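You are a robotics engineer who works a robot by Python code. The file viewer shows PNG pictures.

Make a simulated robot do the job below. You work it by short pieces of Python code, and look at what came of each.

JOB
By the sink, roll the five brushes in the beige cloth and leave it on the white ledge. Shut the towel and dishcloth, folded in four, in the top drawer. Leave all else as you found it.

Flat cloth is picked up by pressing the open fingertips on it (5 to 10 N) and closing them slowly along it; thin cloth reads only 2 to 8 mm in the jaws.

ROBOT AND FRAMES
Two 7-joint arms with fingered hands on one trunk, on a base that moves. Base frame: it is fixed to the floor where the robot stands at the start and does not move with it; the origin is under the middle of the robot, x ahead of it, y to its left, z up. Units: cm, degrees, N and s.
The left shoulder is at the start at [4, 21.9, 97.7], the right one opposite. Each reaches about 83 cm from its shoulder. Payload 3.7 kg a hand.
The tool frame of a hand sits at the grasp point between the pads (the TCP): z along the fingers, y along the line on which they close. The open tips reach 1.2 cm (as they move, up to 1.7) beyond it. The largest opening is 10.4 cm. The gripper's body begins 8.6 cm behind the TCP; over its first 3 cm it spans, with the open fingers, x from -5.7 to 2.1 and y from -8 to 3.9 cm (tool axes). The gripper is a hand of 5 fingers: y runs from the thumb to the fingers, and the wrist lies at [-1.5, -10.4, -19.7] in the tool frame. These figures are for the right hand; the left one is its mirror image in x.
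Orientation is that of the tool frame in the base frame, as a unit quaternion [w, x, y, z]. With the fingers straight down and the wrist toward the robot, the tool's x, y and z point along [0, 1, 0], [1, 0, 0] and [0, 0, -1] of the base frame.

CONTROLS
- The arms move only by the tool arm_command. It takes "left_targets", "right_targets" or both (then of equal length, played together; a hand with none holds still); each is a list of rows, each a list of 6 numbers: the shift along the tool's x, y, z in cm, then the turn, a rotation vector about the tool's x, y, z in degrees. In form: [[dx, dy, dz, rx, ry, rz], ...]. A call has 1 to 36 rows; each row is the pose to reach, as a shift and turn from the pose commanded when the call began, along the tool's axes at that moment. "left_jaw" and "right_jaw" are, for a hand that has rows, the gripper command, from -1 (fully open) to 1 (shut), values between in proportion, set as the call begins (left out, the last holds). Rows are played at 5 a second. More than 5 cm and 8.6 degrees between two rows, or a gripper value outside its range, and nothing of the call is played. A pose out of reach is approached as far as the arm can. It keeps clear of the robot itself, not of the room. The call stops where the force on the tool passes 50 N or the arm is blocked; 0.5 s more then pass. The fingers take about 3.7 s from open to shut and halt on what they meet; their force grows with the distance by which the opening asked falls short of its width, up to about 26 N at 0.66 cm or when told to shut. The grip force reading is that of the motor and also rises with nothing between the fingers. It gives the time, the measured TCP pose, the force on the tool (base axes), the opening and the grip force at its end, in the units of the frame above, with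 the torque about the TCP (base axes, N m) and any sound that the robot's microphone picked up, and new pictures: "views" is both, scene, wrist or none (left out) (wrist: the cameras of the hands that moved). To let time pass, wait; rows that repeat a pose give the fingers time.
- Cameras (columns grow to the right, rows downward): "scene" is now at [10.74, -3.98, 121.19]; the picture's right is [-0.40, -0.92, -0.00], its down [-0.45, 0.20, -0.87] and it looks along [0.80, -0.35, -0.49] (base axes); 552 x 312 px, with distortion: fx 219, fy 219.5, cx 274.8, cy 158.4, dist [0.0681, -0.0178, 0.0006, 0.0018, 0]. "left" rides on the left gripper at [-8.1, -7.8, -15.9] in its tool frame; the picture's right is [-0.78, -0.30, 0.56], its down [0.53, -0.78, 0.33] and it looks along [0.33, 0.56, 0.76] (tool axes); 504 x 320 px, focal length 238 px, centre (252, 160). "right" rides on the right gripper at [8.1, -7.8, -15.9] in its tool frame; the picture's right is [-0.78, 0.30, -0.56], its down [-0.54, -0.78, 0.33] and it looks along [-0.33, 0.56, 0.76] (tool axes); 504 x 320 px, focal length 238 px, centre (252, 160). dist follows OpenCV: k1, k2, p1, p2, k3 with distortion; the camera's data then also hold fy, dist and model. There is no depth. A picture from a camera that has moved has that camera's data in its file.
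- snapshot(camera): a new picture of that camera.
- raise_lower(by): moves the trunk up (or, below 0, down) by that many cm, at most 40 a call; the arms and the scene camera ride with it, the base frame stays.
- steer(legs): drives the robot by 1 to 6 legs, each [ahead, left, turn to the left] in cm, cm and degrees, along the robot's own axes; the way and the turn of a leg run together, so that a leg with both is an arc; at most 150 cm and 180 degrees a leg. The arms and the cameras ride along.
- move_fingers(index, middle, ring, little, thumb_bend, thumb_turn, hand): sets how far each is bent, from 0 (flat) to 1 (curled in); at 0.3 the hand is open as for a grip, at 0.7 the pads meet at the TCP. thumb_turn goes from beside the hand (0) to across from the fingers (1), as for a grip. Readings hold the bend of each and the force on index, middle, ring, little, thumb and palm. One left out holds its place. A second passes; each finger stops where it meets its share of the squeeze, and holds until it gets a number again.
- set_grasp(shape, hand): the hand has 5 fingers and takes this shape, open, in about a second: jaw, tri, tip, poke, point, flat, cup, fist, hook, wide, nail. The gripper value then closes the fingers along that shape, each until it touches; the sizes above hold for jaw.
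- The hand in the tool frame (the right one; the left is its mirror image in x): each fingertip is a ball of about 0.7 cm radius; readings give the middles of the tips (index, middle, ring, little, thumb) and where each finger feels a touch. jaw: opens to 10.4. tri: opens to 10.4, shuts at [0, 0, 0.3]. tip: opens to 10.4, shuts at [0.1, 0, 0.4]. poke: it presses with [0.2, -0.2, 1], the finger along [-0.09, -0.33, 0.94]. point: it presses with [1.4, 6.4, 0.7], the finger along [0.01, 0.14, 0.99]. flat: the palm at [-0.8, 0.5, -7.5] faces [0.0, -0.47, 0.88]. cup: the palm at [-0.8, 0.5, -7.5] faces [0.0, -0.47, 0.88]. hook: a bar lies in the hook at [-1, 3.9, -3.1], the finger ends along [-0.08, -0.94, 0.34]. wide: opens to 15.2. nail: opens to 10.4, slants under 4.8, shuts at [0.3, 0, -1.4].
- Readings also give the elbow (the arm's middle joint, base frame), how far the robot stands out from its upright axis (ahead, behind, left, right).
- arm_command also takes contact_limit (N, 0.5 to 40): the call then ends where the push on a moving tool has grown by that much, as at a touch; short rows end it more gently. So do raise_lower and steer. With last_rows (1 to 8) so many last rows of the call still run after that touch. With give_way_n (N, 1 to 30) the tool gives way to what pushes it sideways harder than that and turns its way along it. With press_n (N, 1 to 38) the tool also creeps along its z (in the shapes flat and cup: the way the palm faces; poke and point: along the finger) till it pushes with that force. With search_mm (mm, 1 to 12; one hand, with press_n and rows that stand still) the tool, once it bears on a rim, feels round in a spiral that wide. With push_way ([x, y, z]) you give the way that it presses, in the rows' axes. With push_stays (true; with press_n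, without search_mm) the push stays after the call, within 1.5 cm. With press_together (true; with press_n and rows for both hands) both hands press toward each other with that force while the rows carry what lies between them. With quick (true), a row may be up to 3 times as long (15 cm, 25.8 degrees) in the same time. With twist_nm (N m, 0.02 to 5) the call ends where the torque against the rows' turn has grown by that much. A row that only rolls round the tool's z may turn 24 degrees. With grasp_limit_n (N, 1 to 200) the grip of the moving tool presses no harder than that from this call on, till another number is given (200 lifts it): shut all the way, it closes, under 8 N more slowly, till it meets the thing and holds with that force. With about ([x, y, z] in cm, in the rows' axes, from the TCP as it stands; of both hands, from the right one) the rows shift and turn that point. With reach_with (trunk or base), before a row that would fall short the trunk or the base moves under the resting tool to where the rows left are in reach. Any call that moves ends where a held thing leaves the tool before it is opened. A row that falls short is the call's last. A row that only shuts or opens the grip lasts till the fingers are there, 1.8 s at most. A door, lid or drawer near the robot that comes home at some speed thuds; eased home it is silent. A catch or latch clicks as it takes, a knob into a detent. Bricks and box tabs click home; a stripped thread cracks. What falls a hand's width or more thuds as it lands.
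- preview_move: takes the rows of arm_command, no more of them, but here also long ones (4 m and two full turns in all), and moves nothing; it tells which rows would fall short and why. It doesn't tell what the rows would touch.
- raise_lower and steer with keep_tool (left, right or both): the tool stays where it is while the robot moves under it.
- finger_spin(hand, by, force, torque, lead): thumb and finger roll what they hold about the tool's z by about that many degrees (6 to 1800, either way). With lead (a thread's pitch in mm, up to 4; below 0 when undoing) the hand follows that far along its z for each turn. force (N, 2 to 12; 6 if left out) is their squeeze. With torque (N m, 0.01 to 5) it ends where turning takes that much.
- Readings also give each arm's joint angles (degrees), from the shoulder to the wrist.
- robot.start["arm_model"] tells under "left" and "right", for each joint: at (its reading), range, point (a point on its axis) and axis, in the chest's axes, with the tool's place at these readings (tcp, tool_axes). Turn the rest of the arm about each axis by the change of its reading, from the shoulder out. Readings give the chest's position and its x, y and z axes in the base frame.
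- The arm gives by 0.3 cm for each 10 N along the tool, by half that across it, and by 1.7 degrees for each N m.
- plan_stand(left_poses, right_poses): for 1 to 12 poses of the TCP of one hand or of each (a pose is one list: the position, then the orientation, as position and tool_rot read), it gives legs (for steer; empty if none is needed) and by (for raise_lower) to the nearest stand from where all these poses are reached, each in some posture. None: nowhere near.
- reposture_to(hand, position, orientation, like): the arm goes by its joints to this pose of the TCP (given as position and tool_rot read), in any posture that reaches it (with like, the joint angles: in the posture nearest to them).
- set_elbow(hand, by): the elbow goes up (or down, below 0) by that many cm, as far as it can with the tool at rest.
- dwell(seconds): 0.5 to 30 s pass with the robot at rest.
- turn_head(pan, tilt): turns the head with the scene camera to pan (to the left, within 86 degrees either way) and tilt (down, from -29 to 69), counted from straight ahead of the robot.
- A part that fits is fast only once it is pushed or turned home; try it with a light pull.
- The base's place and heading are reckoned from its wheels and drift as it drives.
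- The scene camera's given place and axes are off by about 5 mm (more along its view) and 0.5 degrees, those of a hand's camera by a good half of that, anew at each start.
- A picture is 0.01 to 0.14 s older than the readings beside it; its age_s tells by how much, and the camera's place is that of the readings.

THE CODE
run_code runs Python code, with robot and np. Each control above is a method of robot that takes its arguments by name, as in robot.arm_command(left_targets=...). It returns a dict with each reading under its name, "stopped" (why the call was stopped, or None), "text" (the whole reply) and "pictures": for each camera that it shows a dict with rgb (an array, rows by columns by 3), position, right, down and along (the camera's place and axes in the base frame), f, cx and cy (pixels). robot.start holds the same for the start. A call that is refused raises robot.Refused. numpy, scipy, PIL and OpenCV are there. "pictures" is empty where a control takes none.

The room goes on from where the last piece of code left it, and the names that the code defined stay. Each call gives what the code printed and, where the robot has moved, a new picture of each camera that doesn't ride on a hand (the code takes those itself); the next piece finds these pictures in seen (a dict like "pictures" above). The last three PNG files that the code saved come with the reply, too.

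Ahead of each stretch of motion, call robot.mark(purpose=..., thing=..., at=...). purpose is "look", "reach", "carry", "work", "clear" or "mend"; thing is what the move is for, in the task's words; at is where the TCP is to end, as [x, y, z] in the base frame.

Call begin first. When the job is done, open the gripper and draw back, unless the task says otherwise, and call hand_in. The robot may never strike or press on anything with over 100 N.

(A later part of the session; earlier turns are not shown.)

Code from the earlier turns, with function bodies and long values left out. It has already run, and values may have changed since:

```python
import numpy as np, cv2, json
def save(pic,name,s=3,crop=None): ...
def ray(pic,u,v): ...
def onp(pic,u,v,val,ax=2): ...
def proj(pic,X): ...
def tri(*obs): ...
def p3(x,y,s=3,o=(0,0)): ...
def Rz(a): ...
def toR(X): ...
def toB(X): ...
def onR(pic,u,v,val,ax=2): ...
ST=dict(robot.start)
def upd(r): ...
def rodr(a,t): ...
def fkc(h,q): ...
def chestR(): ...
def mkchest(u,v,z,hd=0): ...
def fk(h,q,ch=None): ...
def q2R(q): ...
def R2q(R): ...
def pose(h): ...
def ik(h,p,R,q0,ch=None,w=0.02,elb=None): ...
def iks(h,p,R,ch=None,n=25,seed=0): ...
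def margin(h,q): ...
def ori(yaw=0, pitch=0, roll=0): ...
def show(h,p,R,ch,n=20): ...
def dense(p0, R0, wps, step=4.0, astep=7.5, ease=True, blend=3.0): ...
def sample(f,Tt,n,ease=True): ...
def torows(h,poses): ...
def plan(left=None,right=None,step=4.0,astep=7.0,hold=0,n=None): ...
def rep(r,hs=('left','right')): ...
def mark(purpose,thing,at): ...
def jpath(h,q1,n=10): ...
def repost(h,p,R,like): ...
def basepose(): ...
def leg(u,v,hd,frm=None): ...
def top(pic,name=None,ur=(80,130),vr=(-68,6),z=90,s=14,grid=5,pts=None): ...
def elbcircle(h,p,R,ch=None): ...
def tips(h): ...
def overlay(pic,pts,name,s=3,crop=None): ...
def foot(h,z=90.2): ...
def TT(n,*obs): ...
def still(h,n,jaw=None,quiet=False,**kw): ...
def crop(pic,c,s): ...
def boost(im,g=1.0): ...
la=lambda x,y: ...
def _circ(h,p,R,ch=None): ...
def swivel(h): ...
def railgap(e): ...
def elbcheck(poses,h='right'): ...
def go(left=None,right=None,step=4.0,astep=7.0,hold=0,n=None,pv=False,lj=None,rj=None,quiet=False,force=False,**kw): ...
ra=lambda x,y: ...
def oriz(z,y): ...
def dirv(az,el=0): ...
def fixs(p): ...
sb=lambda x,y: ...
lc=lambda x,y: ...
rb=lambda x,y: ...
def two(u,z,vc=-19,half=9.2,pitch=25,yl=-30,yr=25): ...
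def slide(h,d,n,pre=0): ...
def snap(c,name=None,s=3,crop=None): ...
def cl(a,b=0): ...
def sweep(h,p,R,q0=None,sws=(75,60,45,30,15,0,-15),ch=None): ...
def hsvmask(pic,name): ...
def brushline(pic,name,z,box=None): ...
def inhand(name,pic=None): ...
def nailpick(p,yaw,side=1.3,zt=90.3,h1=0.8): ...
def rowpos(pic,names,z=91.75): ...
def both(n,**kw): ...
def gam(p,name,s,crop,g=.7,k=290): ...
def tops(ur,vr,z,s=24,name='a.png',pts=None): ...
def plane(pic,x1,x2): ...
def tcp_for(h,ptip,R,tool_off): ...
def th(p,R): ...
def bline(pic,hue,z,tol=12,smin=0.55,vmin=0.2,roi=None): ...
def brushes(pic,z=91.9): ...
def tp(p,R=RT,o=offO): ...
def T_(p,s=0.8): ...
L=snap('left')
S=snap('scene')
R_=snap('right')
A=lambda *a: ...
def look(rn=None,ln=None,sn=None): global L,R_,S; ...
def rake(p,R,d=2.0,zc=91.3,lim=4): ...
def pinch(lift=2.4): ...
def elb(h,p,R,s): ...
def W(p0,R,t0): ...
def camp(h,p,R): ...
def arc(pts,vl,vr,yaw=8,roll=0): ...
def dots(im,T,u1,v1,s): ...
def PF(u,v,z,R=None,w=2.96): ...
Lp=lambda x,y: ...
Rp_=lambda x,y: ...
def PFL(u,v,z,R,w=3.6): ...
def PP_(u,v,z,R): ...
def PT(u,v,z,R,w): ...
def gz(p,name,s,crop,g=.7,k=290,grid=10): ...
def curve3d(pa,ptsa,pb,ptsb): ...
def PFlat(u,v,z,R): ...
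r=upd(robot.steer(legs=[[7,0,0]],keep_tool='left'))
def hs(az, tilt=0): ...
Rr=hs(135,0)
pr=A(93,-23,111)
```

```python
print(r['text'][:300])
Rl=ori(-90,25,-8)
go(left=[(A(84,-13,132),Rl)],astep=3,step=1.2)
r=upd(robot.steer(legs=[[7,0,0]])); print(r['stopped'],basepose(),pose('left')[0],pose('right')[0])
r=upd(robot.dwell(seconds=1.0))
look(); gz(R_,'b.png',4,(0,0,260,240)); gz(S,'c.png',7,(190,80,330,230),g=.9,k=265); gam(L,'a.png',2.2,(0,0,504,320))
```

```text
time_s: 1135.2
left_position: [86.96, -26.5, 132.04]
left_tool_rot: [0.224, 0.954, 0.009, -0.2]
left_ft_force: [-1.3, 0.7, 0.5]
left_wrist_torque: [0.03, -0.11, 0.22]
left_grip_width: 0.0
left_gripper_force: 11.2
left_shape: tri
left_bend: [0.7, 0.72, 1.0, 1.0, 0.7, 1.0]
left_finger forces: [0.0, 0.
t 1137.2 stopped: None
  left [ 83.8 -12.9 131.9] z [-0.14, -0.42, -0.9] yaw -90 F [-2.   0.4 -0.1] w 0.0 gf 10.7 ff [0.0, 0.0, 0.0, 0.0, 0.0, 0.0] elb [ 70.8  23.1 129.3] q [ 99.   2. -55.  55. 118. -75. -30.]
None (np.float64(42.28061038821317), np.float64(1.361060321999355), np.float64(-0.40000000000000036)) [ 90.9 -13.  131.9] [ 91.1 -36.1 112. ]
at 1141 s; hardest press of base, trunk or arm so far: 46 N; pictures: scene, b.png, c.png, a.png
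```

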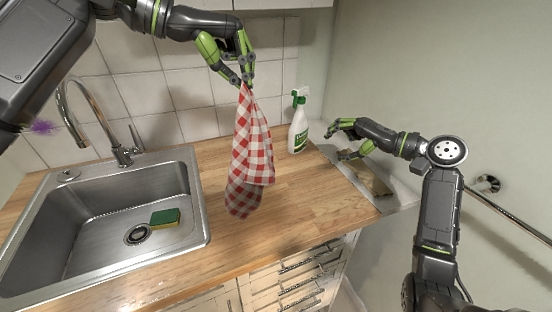

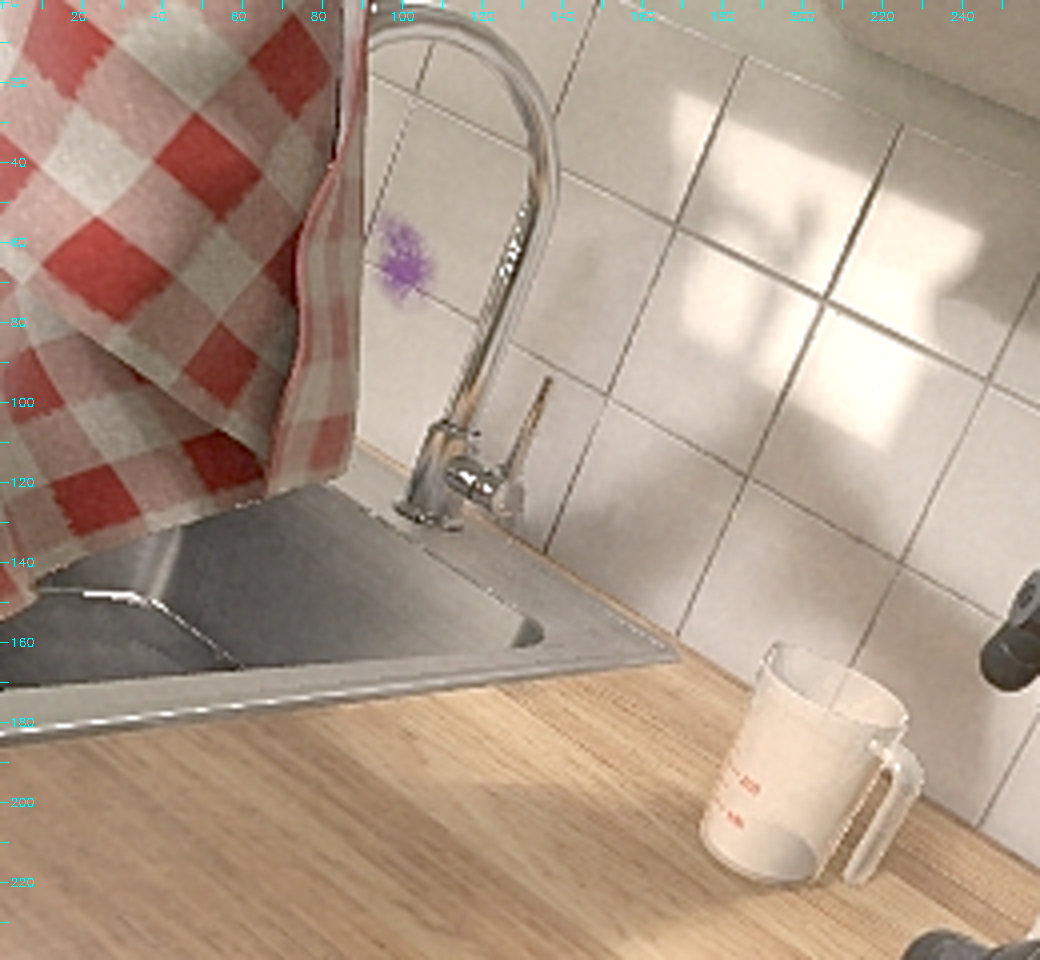

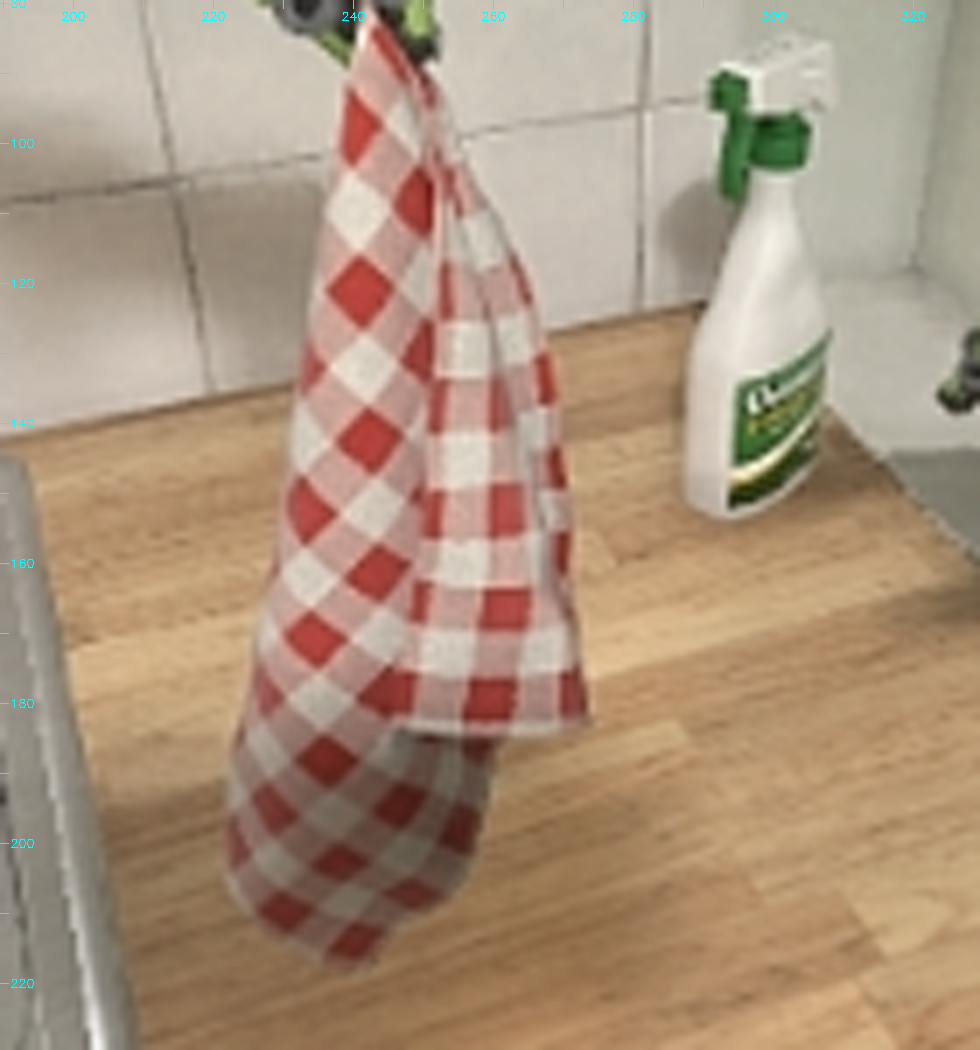

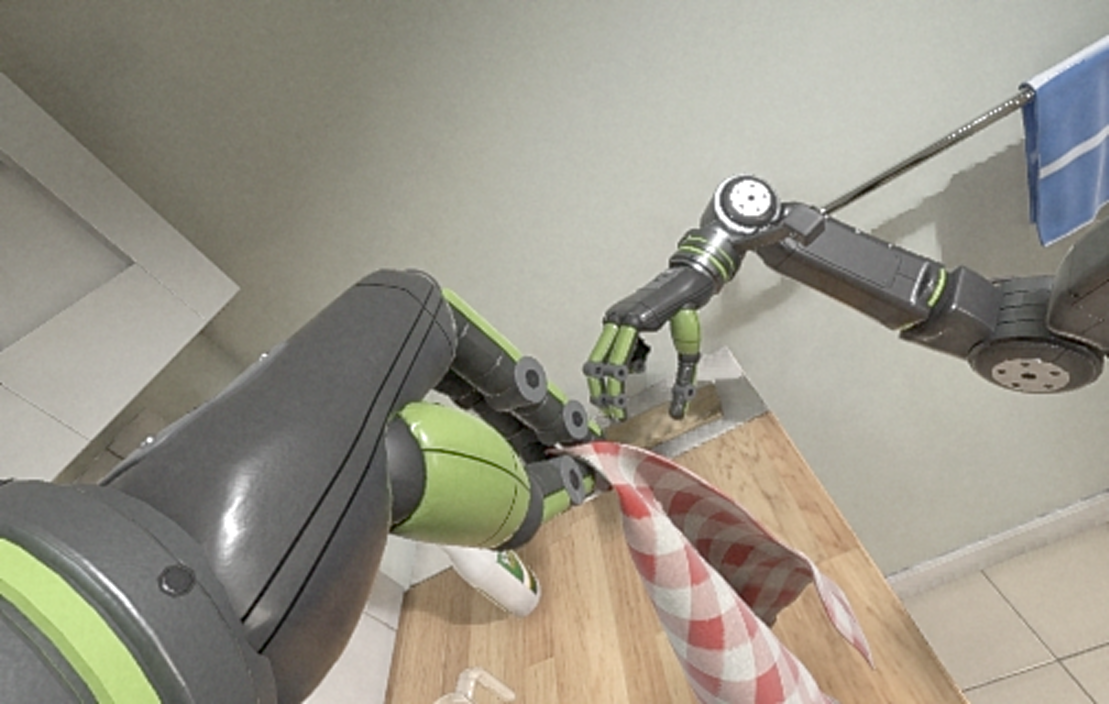

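```python
c=TT('corner',(R_,66.5,117),(S,274,183),(L,396.5,304))
TT('corner LS',(S,274,183),(L,396.5,304))
r1=TT('red1',(R_,55,91),(S,271,179))
r0=TT('red0',(R_,26,66),(S,259.5,179))
r2=TT('red2',(R_,51,41),(S,261.5,166))
print('side edge')
curve3d(L,[(396,302),(390,288),(381,270),(368,256),(350,243),(325,224)],R_,[(66.5,117),(72,95),(74.5,70),(78,52),(84,38),(88,18),(91,0)])
gz(L,'a.png',7,(300,200,440,320))
```

```text
corner [ 87.1 -15.4 109.1] [3.17, 1.43, 3.85]
corner LS [ 85.  -13.9 110.4] [2.25, 2.25]
red1 [ 87.7 -16.4 111.4] [1.09, 1.09]
red0 [ 87.1 -13.5 112.5] [0.78, 0.78]
red2 [ 87.9 -14.4 115.4] [0.77, 0.77]
side edge
(396, 302) [ 66. 117.] [ 87.7 -14.4 109. ] 3.36
(390, 288) [ 66. 117.] [ 87.2 -15.6 109.5] 3.0
(381, 270) [ 66. 117.] [ 86.5 -17.3 110.1] 2.43
(368, 256) [ 66. 117.] [ 86.4 -18.8 110.6] 1.59
(350, 243) [ 66. 117.] [ 86.7 -20.4 111.3] 0.35
(325, 224) [88. 16.] [ 87.7 -18.5 119.3] 0.0
at 1141 s; hardest press of base, trunk or arm so far: 46 N; pictures: a.png
```

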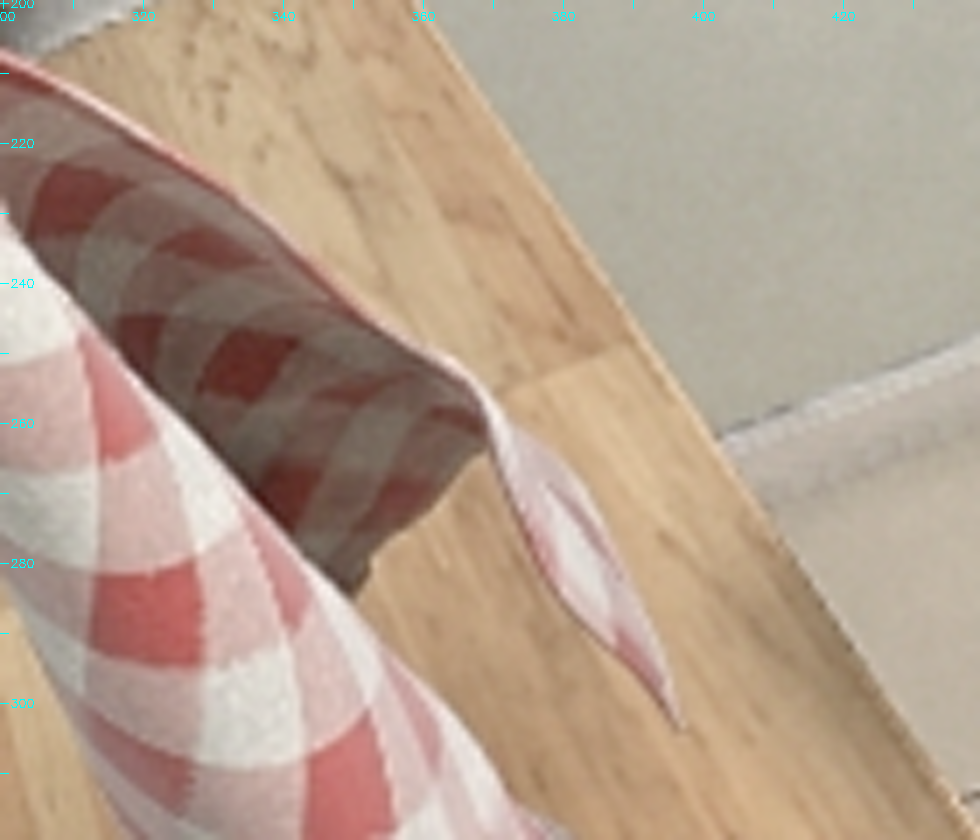

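```python
c=TT('corner LS',(S,245,183.5),(L,396.5,304)); f=TT('fold',(S,274,183),(R_,66.5,117))
pL=pose('left')[0]
Rl=ori(5,25,-28); pl=A(90,-7,130)
print('expected',pl+Rz(np.radians(95))@(c-pL),pl+Rz(np.radians(95))@(f-pL))
Rr=hs(50,0); pr=A(86,-20,108)
print(pr+Rr@A(-1.5,-10.4,-19.7),camp('right',pr,Rr))
go(left=[(pl,Rl)],right=[(pr,Rr)],pv=True,astep=6)
```

```text
corner LS [ 85.   -9.9 113.7] [0.37, 0.37]
fold [ 88.4 -17.4 109.4] [1.28, 1.28]
expected [ 87.3 -13.1 111.8] [ 94.6  -9.  107.5]
[ 65.4 -28.4 106.5] [ 69.8 -27.2 116.1]
swivel, rail gap now, with drift: (8, np.float64(12.2), np.float64(11.7))
16 rows: every row is in reach
at 1145 s; hardest press of base, trunk or arm so far: 46 N; pictures: scene
```

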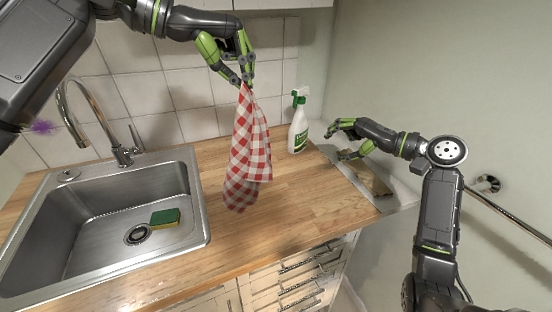

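```python
pr=A(84,-21,109.5)
go(left=[(pl,Rl)],right=[(pr,Rr)],astep=5,hold=8)
look(); gam(R_,'b.png',2.2,(0,0,504,320)); gz(S,'c.png',6,(150,60,340,240),g=.9,k=265); gam(L,'a.png',2.2,(0,0,504,320))
```

```text
t 1153.7 stopped: None
  left [ 90.   -6.9 130. ] z [0.41, -0.44, -0.8] yaw 5 F [-2.2 -0.1  0. ] w 0.0 gf 10.7 ff [0.0, 0.0, 0.0, 0.1, 0.1, 0.0] elb [ 75.1  30.9 135.1] q [112.  18. -77. 111.  51. -84. 105.]
  right [ 84.  -21.  109.5] z [0.64, 0.76, -0.01] yaw -40 F [-1.4 -3.5  1.7] w 5.18 gf 0.0 ff [0.0, 0.1, 0.0, 0.0, 0.0, 0.1] elb [ 38.3 -25.7  93. ] q [-18.   8.  20. 141.  49. -40.  64.]
at 1154 s; hardest press of base, trunk or arm so far: 46 N; pictures: scene, b.png, c.png, a.png
```

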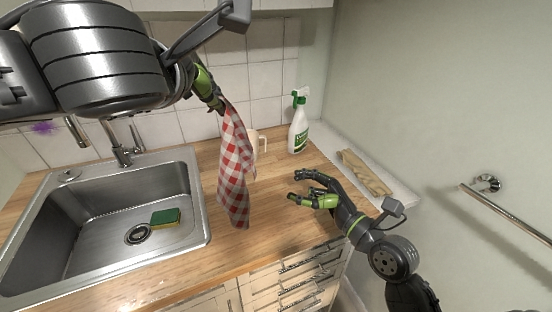

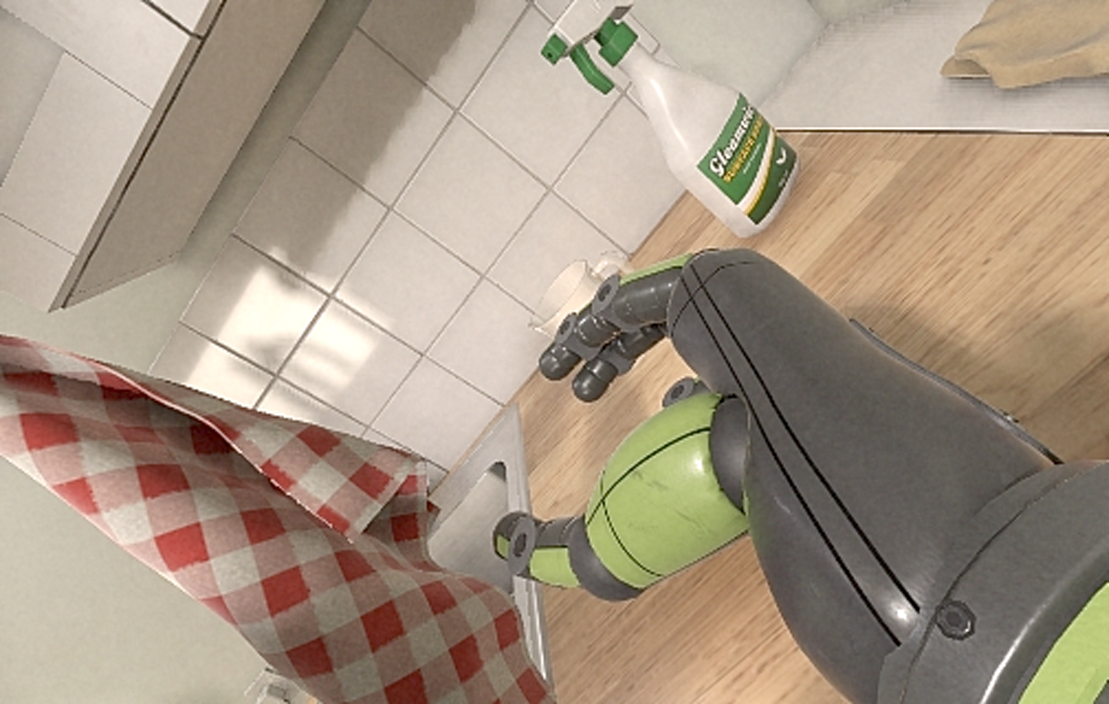

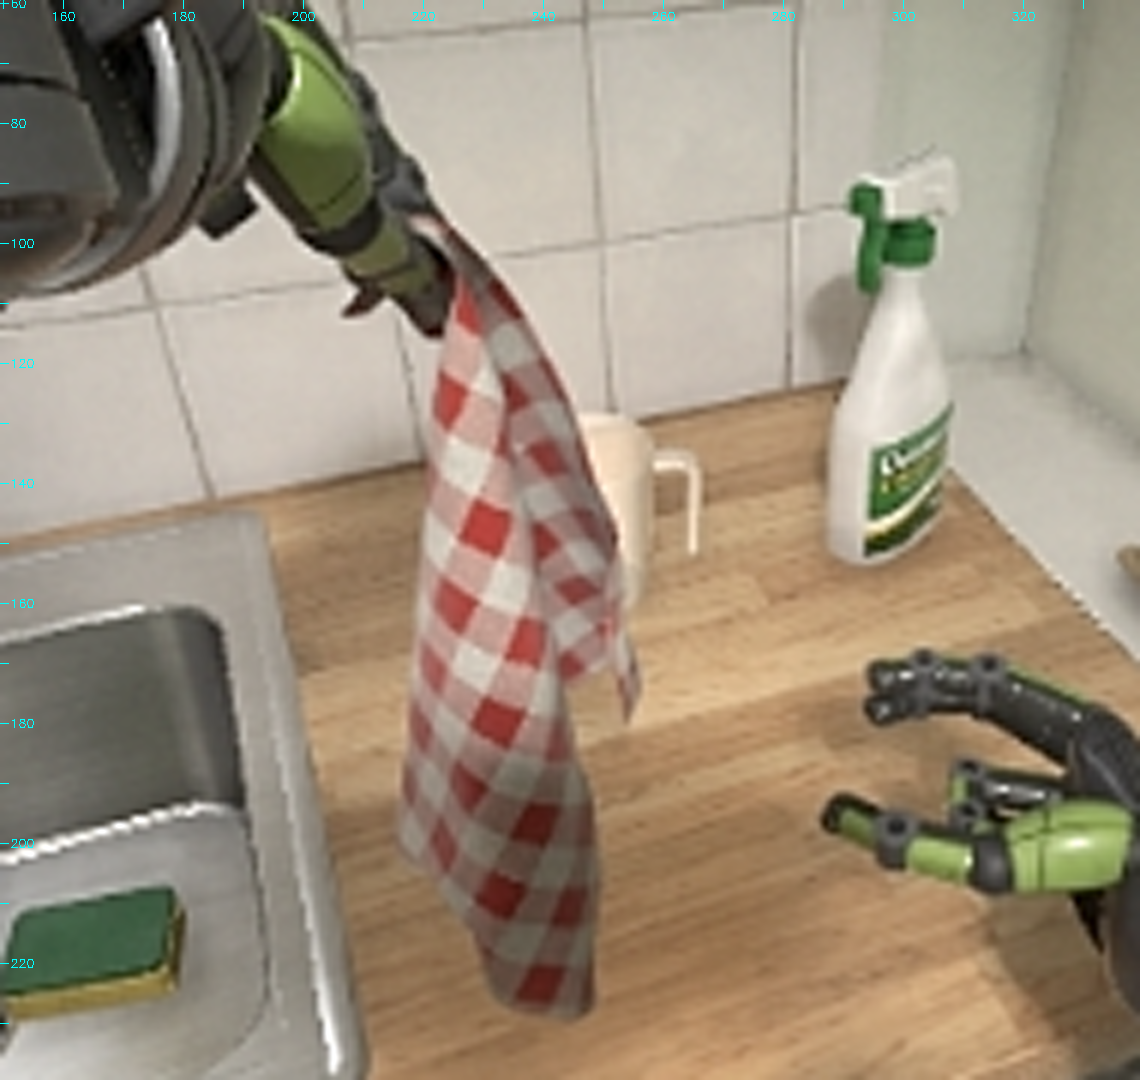

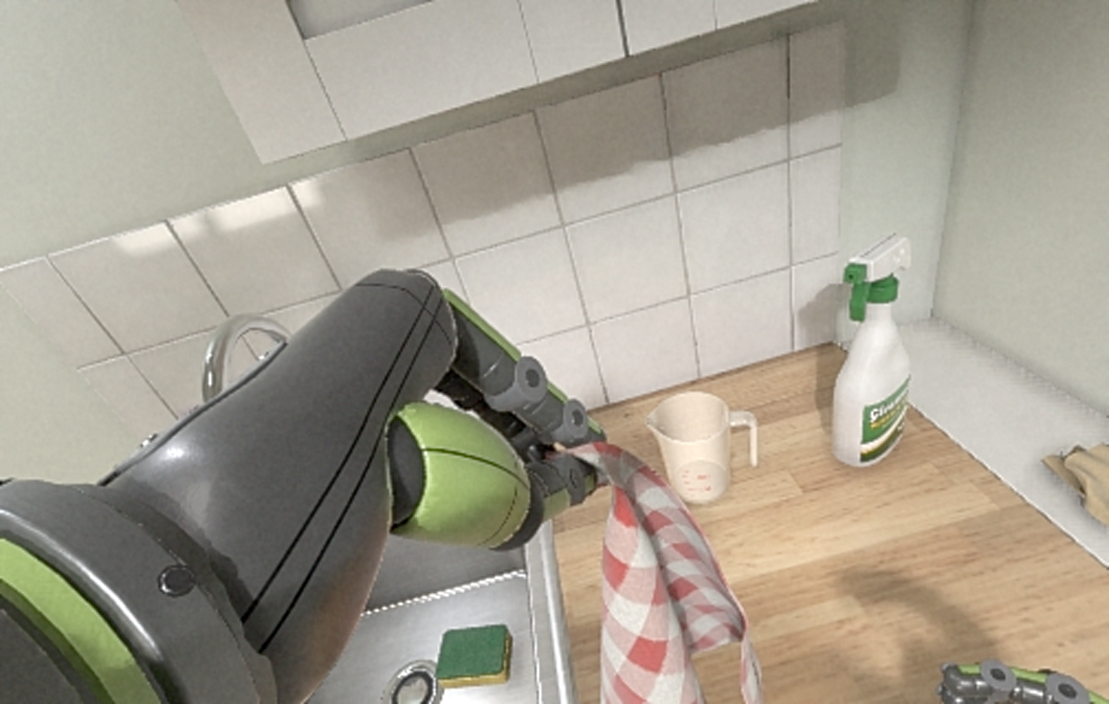

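```python
look()
gz(R_,'b.png',8,(90,165,220,275)); gz(S,'c.png',14,(225,135,275,195),g=.9,k=265)
c=TT('corner',(S,254,180),(R_,160,246))
f=TT('fold',(S,251,170),(R_,191,210))
e=TT('edge',(S,252.5,152),(R_,108,203))
for nm,(x,y) in dict(corner=(160,246),lowhem=(177,227),fold=(191,210),edge=(125,217)).items():
    o,d=ray(R_,x,y); P=np.array([o+d*t for t in (22,25,28,31)]); print(nm,toR(P).round(1).tolist(),proj(S,P).round(0).tolist())
```

```text
corner [ 86.  -11.7 112.5] [0.1, 0.1]
fold [ 91.9 -12.7 110.5] [0.06, 0.06]
edge [ 87.7 -12.2 118.5] [0.27, 0.27]
corner [[83.7, -13.6, 113.1], [85.9, -11.7, 112.5], [88.1, -9.7, 111.9], [90.3, -7.7, 111.2]] [[266.0, 183.0], [254.0, 181.0], [242.0, 179.0], [232.0, 177.0]]
lowhem [[84.9, -15.1, 112.7], [87.2, -13.4, 112.0], [89.5, -11.6, 111.3], [91.9, -9.9, 110.6]] [[271.0, 179.0], [259.0, 177.0], [249.0, 175.0], [239.0, 172.0]]
fold [[85.8, -16.6, 112.4], [88.3, -15.1, 111.6], [90.7, -13.5, 110.9], [93.2, -12.0, 110.2]] [[275.0, 176.0], [265.0, 173.0], [255.0, 171.0], [246.0, 168.0]]
edge [[84.6, -13.9, 116.6], [86.9, -12.0, 116.5], [89.3, -10.1, 116.3], [91.6, -8.2, 116.2]] [[265.0, 167.0], [253.0, 163.0], [241.0, 160.0], [230.0, 156.0]]
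at 1154 s; hardest press of base, trunk or arm so far: 46 N; pictures: b.png, c.png
```

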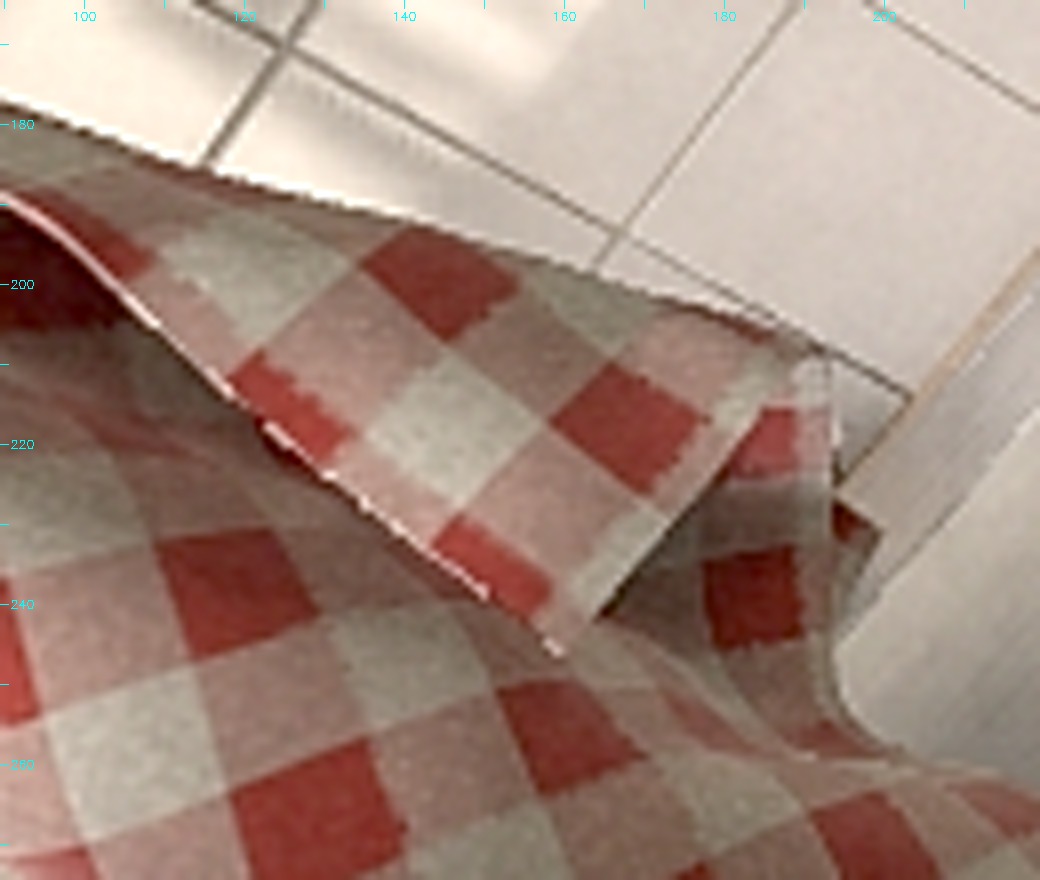

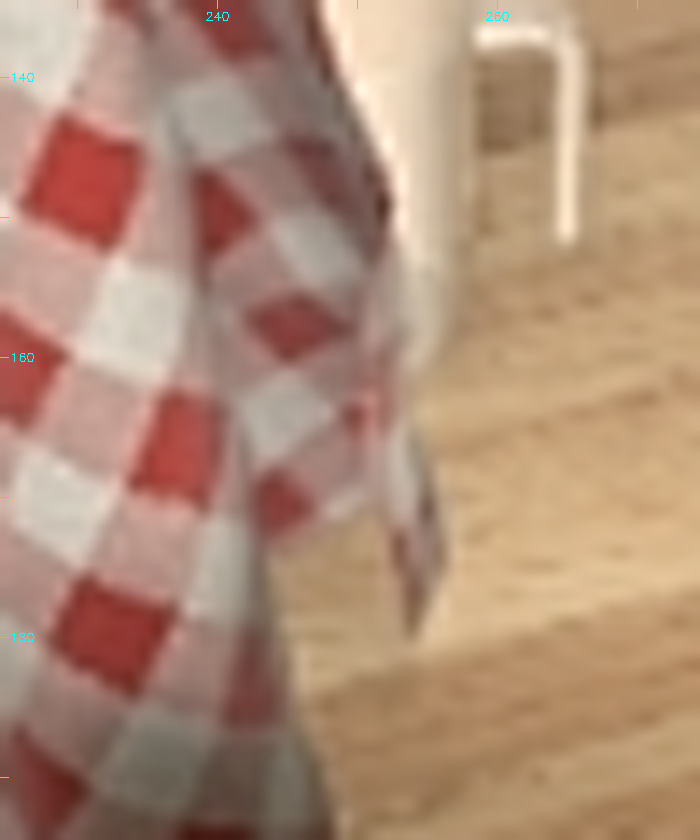

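```python
Rr=hs(22,-5); g=A(88.3,-12.25,113.7); pg=g-0.35*Rr[:,2]
mark('reach','dishcloth corner',pg)
go(right=[(A(81.5,-16.5,112),hs(35,0),1.5),(A(82.8,-12.3,113.8),Rr,1.2),(pg,Rr,1.0)],rj=0.3,astep=4,hold=2)
look(); gz(R_,'a.png',5,(120,130,340,290))
still('right',7,1.0,grasp_limit_n=11)
look(); gz(R_,'b.png',5,(120,130,340,290)); gz(S,'c.png',6,(150,60,340,240),g=.9,k=265)
```

```text
Traceback (most recent call last):
  File "code356", line 3, in <module>
    go(right=[(A(81.5,-16.5,112),hs(35,0),1.5),(A(82.8,-12.3,113.8),Rr,1.2),(pg,Rr,1.0)],rj=0.3,astep=4,hold=2)
    ~~^^^^^^^^^^^^^^^^^^^^^^^^^^^^^^^^^^^^^^^^^^^^^^^^^^^^^^^^^^^^^^^^^^^^^^^^^^^^^^^^^^^^^^^^^^^^^^^^^^^^^^^^^
  File "code30", line 35, in go
    if not t.startswith('every row') and not force: raise RuntimeError('not in reach; nothing moved: '+r['text'][:700])
                                                    ^^^^^^^^^^^^^^^^^^^^^^^^^^^^^^^^^^^^^^^^^^^^^^^^^^^^^^^^^^^^^^^^^^^
RuntimeError: not in reach; nothing moved: right hand would fall short: row 2, 3, 4, 5, 6, 7, 8, 9, 10, 11, 12, 13, 14, 15, 16 (row 2: joint 4 at its end (1 is at the shoulder); short by 1.0 cm and 2.0 degrees; another posture of the arm reaches the last pose; with reach_with the robot looks for a place from which the rows are in reach)
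right fingertips at the last pose, as now bent (base frame): [[86.3, -28.7, 114.6], [86.1, -28.7, 112.9], [79.4, -26.2, 111.7], [78.6, -26.3, 110.7], [84.6, -22.2, 113.8]]
at 1154 s; hardest press of base, trunk or arm so far: 46 N; pictures: scene
```

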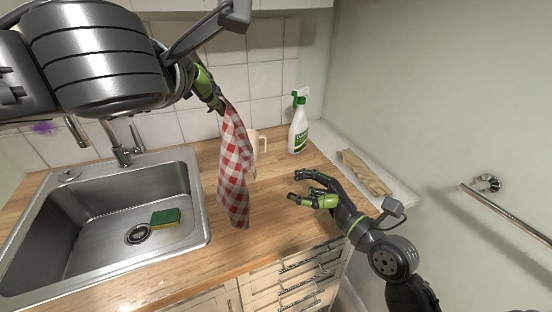

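```python
go(left=[(A(97,-6.9,130),Rl,0.9)],right=[(A(88,-17,112.5),hs(35,0),1.2),(A(89,-13.2,113.7),Rr,1.2)],rj=0.3,astep=4,hold=6)
look(); gz(R_,'a.png',5,(100,130,320,300)); gz(S,'c.png',9,(200,110,310,220),g=.9,k=265)
for p_ in (A(93,-11.7,112.5),A(98.9,-12.7,110.5),A(94.7,-12.2,118.5)): print(proj(R_,toB(p_[None])).round(0),proj(S,toB(p_[None])).round(0))
```

```text
t 1159.3 stopped: None
  left [ 97.1  -6.9 130. ] z [0.41, -0.43, -0.8] yaw 5 F [-2.   0.1 -0.4] w 0.0 gf 11.3 ff [0.1, 0.0, 0.0, 0.0, 0.1, 0.0] elb [ 75.9  30.4 133.4] q [108.  17. -78.  99.  48. -75.  96.]
  right [ 89.  -13.2 113.7] z [0.92, 0.38, -0.09] yaw -68 F [-1.4 -1.9  2.5] w 3.64 gf 0.0 ff [0.0, 0.0, 0.1, 0.0, 0.0, 0.0] elb [ 53.2 -26.6  93. ] q [ 10.  13. -34. 141. -44. -78. 125.]
[[233. 212.]] [[245. 162.]]
[[231. 202.]] [[243. 154.]]
[[180. 173.]] [[243. 137.]]
at 1160 s; hardest press of base, trunk or arm so far: 46 N; pictures: scene, a.png, c.png
```

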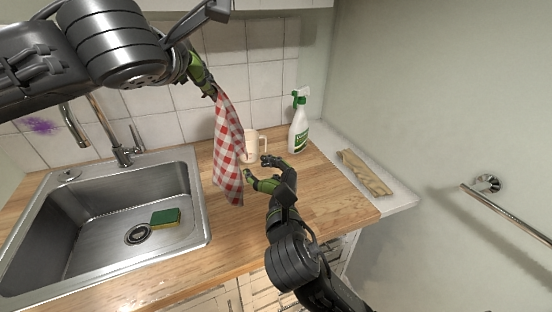

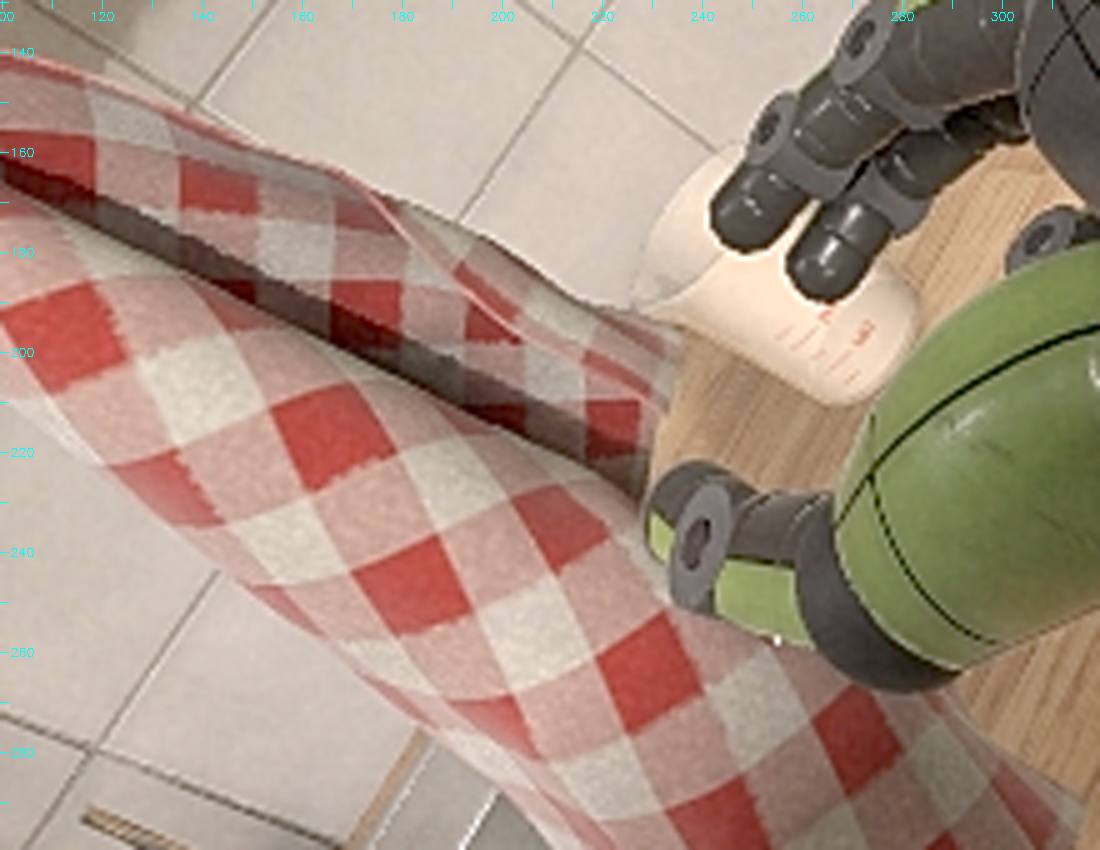

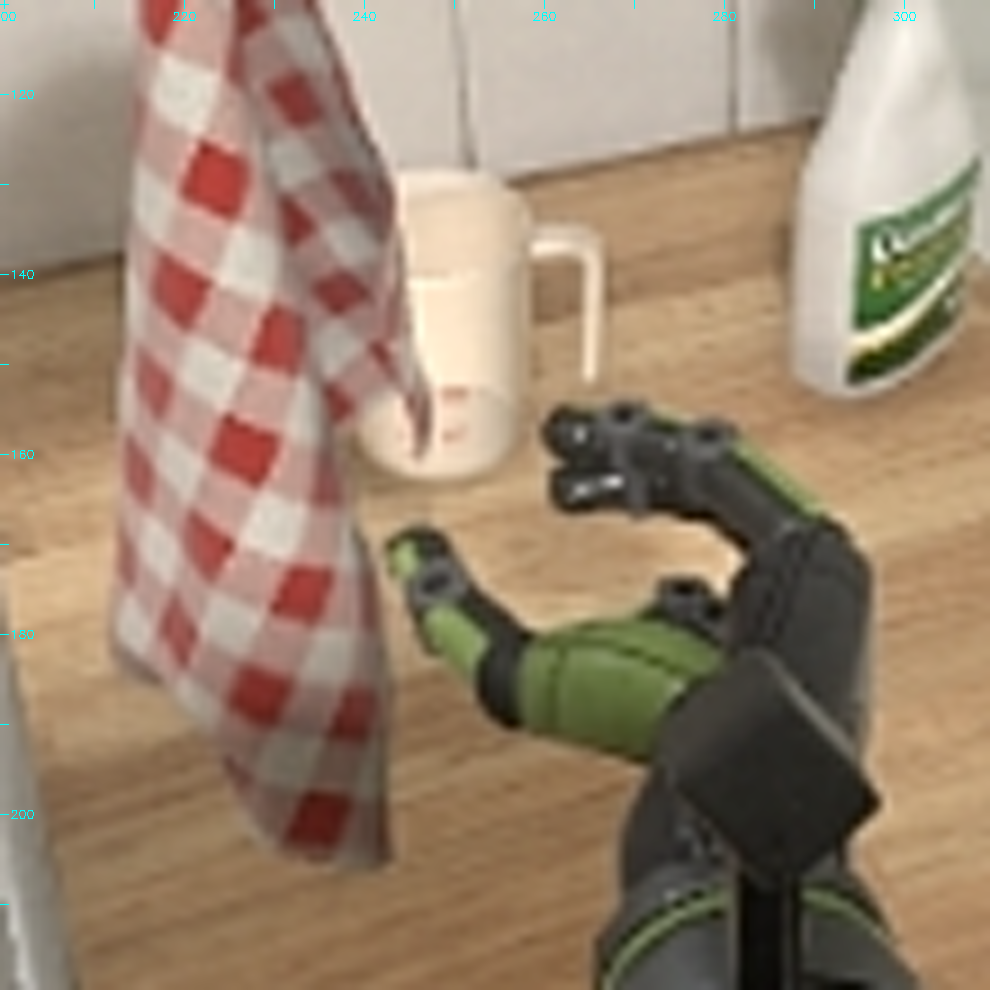

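```python
g=A(95.6,-12.3,113.9); pg=g-0.35*Rr[:,2]
go(right=[(A(91.5,-12.2,113.9),Rr,1.0),(pg,Rr,1.0)],hold=1,quiet=True)
look(); gz(R_,'a.png',5,(120,130,340,290))
still('right',7,1.0,grasp_limit_n=11)
look(); gz(R_,'b.png',5,(120,130,340,290)); gz(S,'c.png',9,(200,110,310,220),g=.9,k=265)
```

```text
t 1166.7 stopped: None
  right [ 95.3 -12.4 114. ] z [0.92, 0.37, -0.09] yaw -68 F [-1.2 -1.8  2.8] w 0.0 gf 10.8 ff [0.0, 0.0, 0.0, 0.0, 0.1, 0.0] elb [ 58.5 -26.7  94.7] q [ 20.  13. -33. 129. -39. -77. 129.]
at 1167 s; hardest press of base, trunk or arm so far: 46 N; pictures: scene, a.png, b.png, c.png
```

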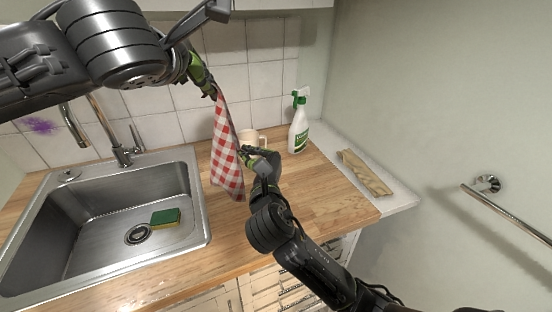

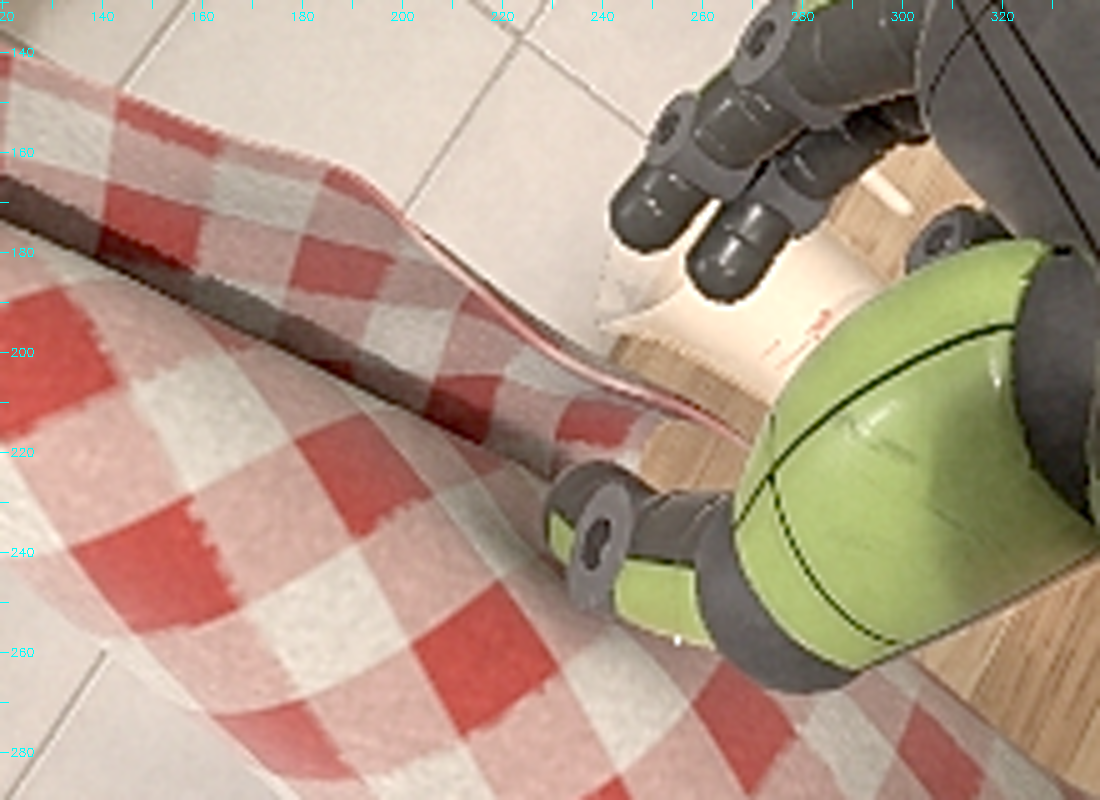

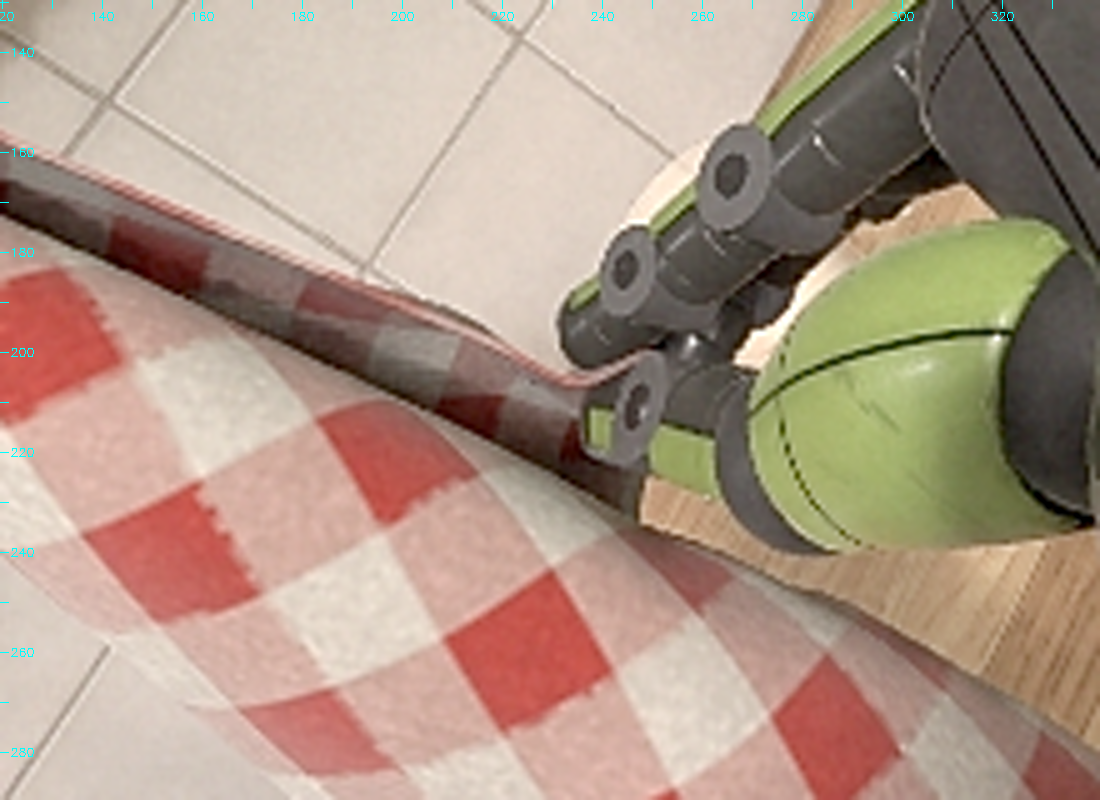

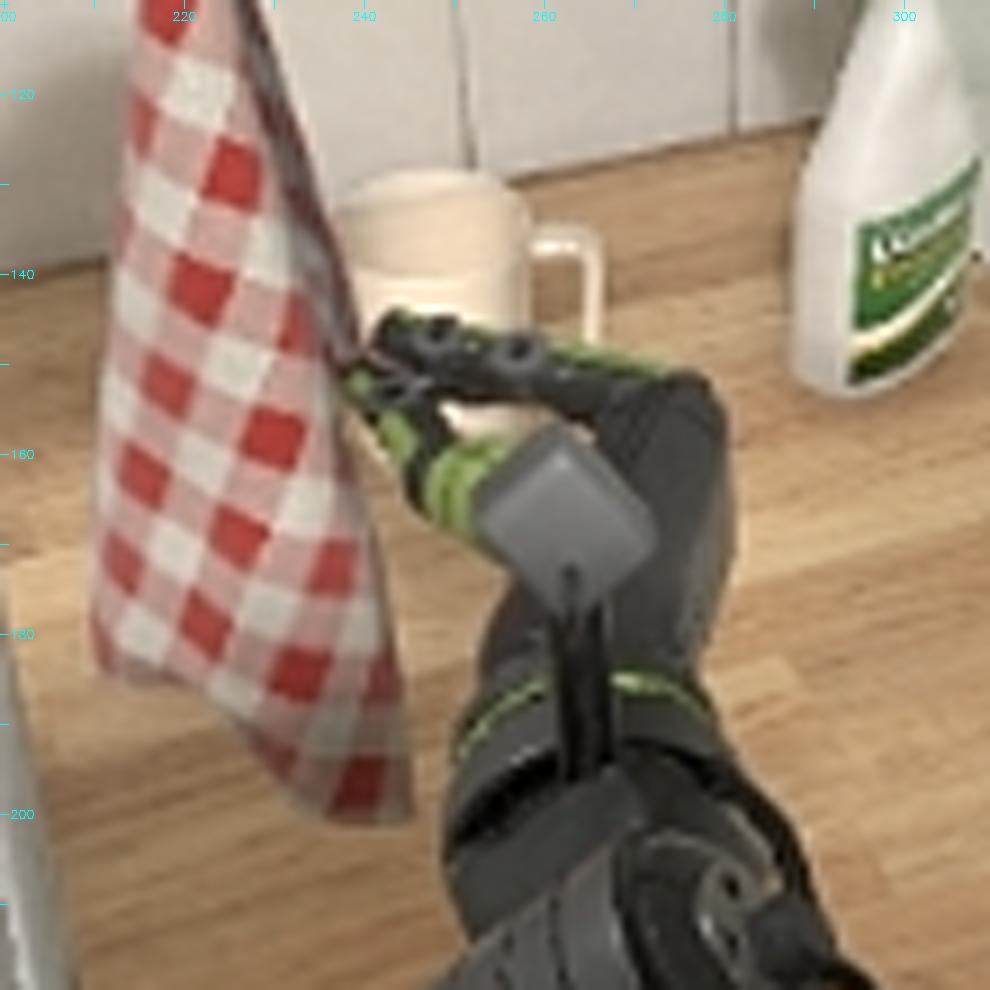

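```python
Rl=ori(-6,25,-14); Rr=ori(6,25,14)
mark('work','dishcloth',A(88,-30,117))
Lw=[(A(94,-9,127),ori(0,25,-24)),(A(90,-12,121),ori(-4,25,-18)),(A(88,-13,117),Rl)]
Rw=[(A(93.5,-20,115),oriz((0.6,0.75,-0.25),(0.8,-0.6,0.1))),(A(90,-28,116),ori(-5,18,40)),(A(88,-30,117),Rr)]
pl_=plan(Lw,Rw,2.0,6.0,0,None)
print([round(float(np.linalg.norm(a[0]-b[0])),1) for a,b in zip(pl_['left'],pl_['right'])])
print([round(float(np.linalg.norm(camp('left',*a)-camp('right',*b))),1) for a,b in zip(pl_['left'],pl_['right'])])
go(left=Lw,right=Rw,step=2,astep=6,pv=True)
```

```text
[16.8, 16.4, 16.1, 15.8, 15.7, 15.7, 15.5, 15.5, 15.5, 15.6, 15.8, 16.1, 16.5, 16.6, 16.6, 16.7, 16.9, 17.0]
[19.8, 19.3, 19.1, 19.2, 19.5, 19.9, 19.4, 18.9, 18.4, 18.1, 17.8, 17.6, 17.4, 16.4, 15.0, 13.7, 12.6, 12.0]
swivel, rail gap now, with drift: (23, np.float64(10.6), np.float64(4.1))
18 rows: every row is in reach
at 1167 s; hardest press of base, trunk or arm so far: 46 N; pictures: scene
```

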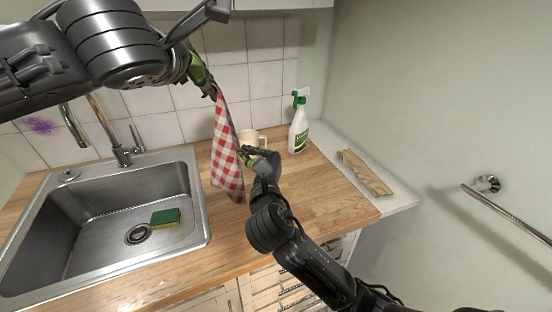

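```python
go(left=Lw,right=Rw,step=2,astep=6,hold=4)
look(); gam(L,'a.png',2.2,(0,0,504,320)); gam(R_,'b.png',2.2,(0,0,504,320)); gz(S,'c.png',5,(160,90,390,280),g=.9,k=265)
```

```text
t 1176.2 stopped: None
  left [ 88.  -13.2 117. ] z [0.38, -0.29, -0.88] yaw -6 F [-2.3  0.2  0.1] w 0.0 gf 10.8 ff [0.1, 0.0, 0.0, 0.1, 0.0, 0.0] elb [ 77.4  23.8 131.1] q [104.   4. -90. 111.  40. -86. 107.]
  right [ 87.9 -30.1 117. ] z [0.39, 0.29, -0.88] yaw 6 F [-0.  -0.5  0.8] w 0.0 gf 10.6 ff [0.1, 0.0, 0.0, 0.0, 0.0, 0.0] elb [ 45.  -51.5 129.6] q [ 27. 102. -20. 127.  78. -29.  42.]
at 1177 s; hardest press of base, trunk or arm so far: 46 N; pictures: scene, a.png, b.png, c.png
```

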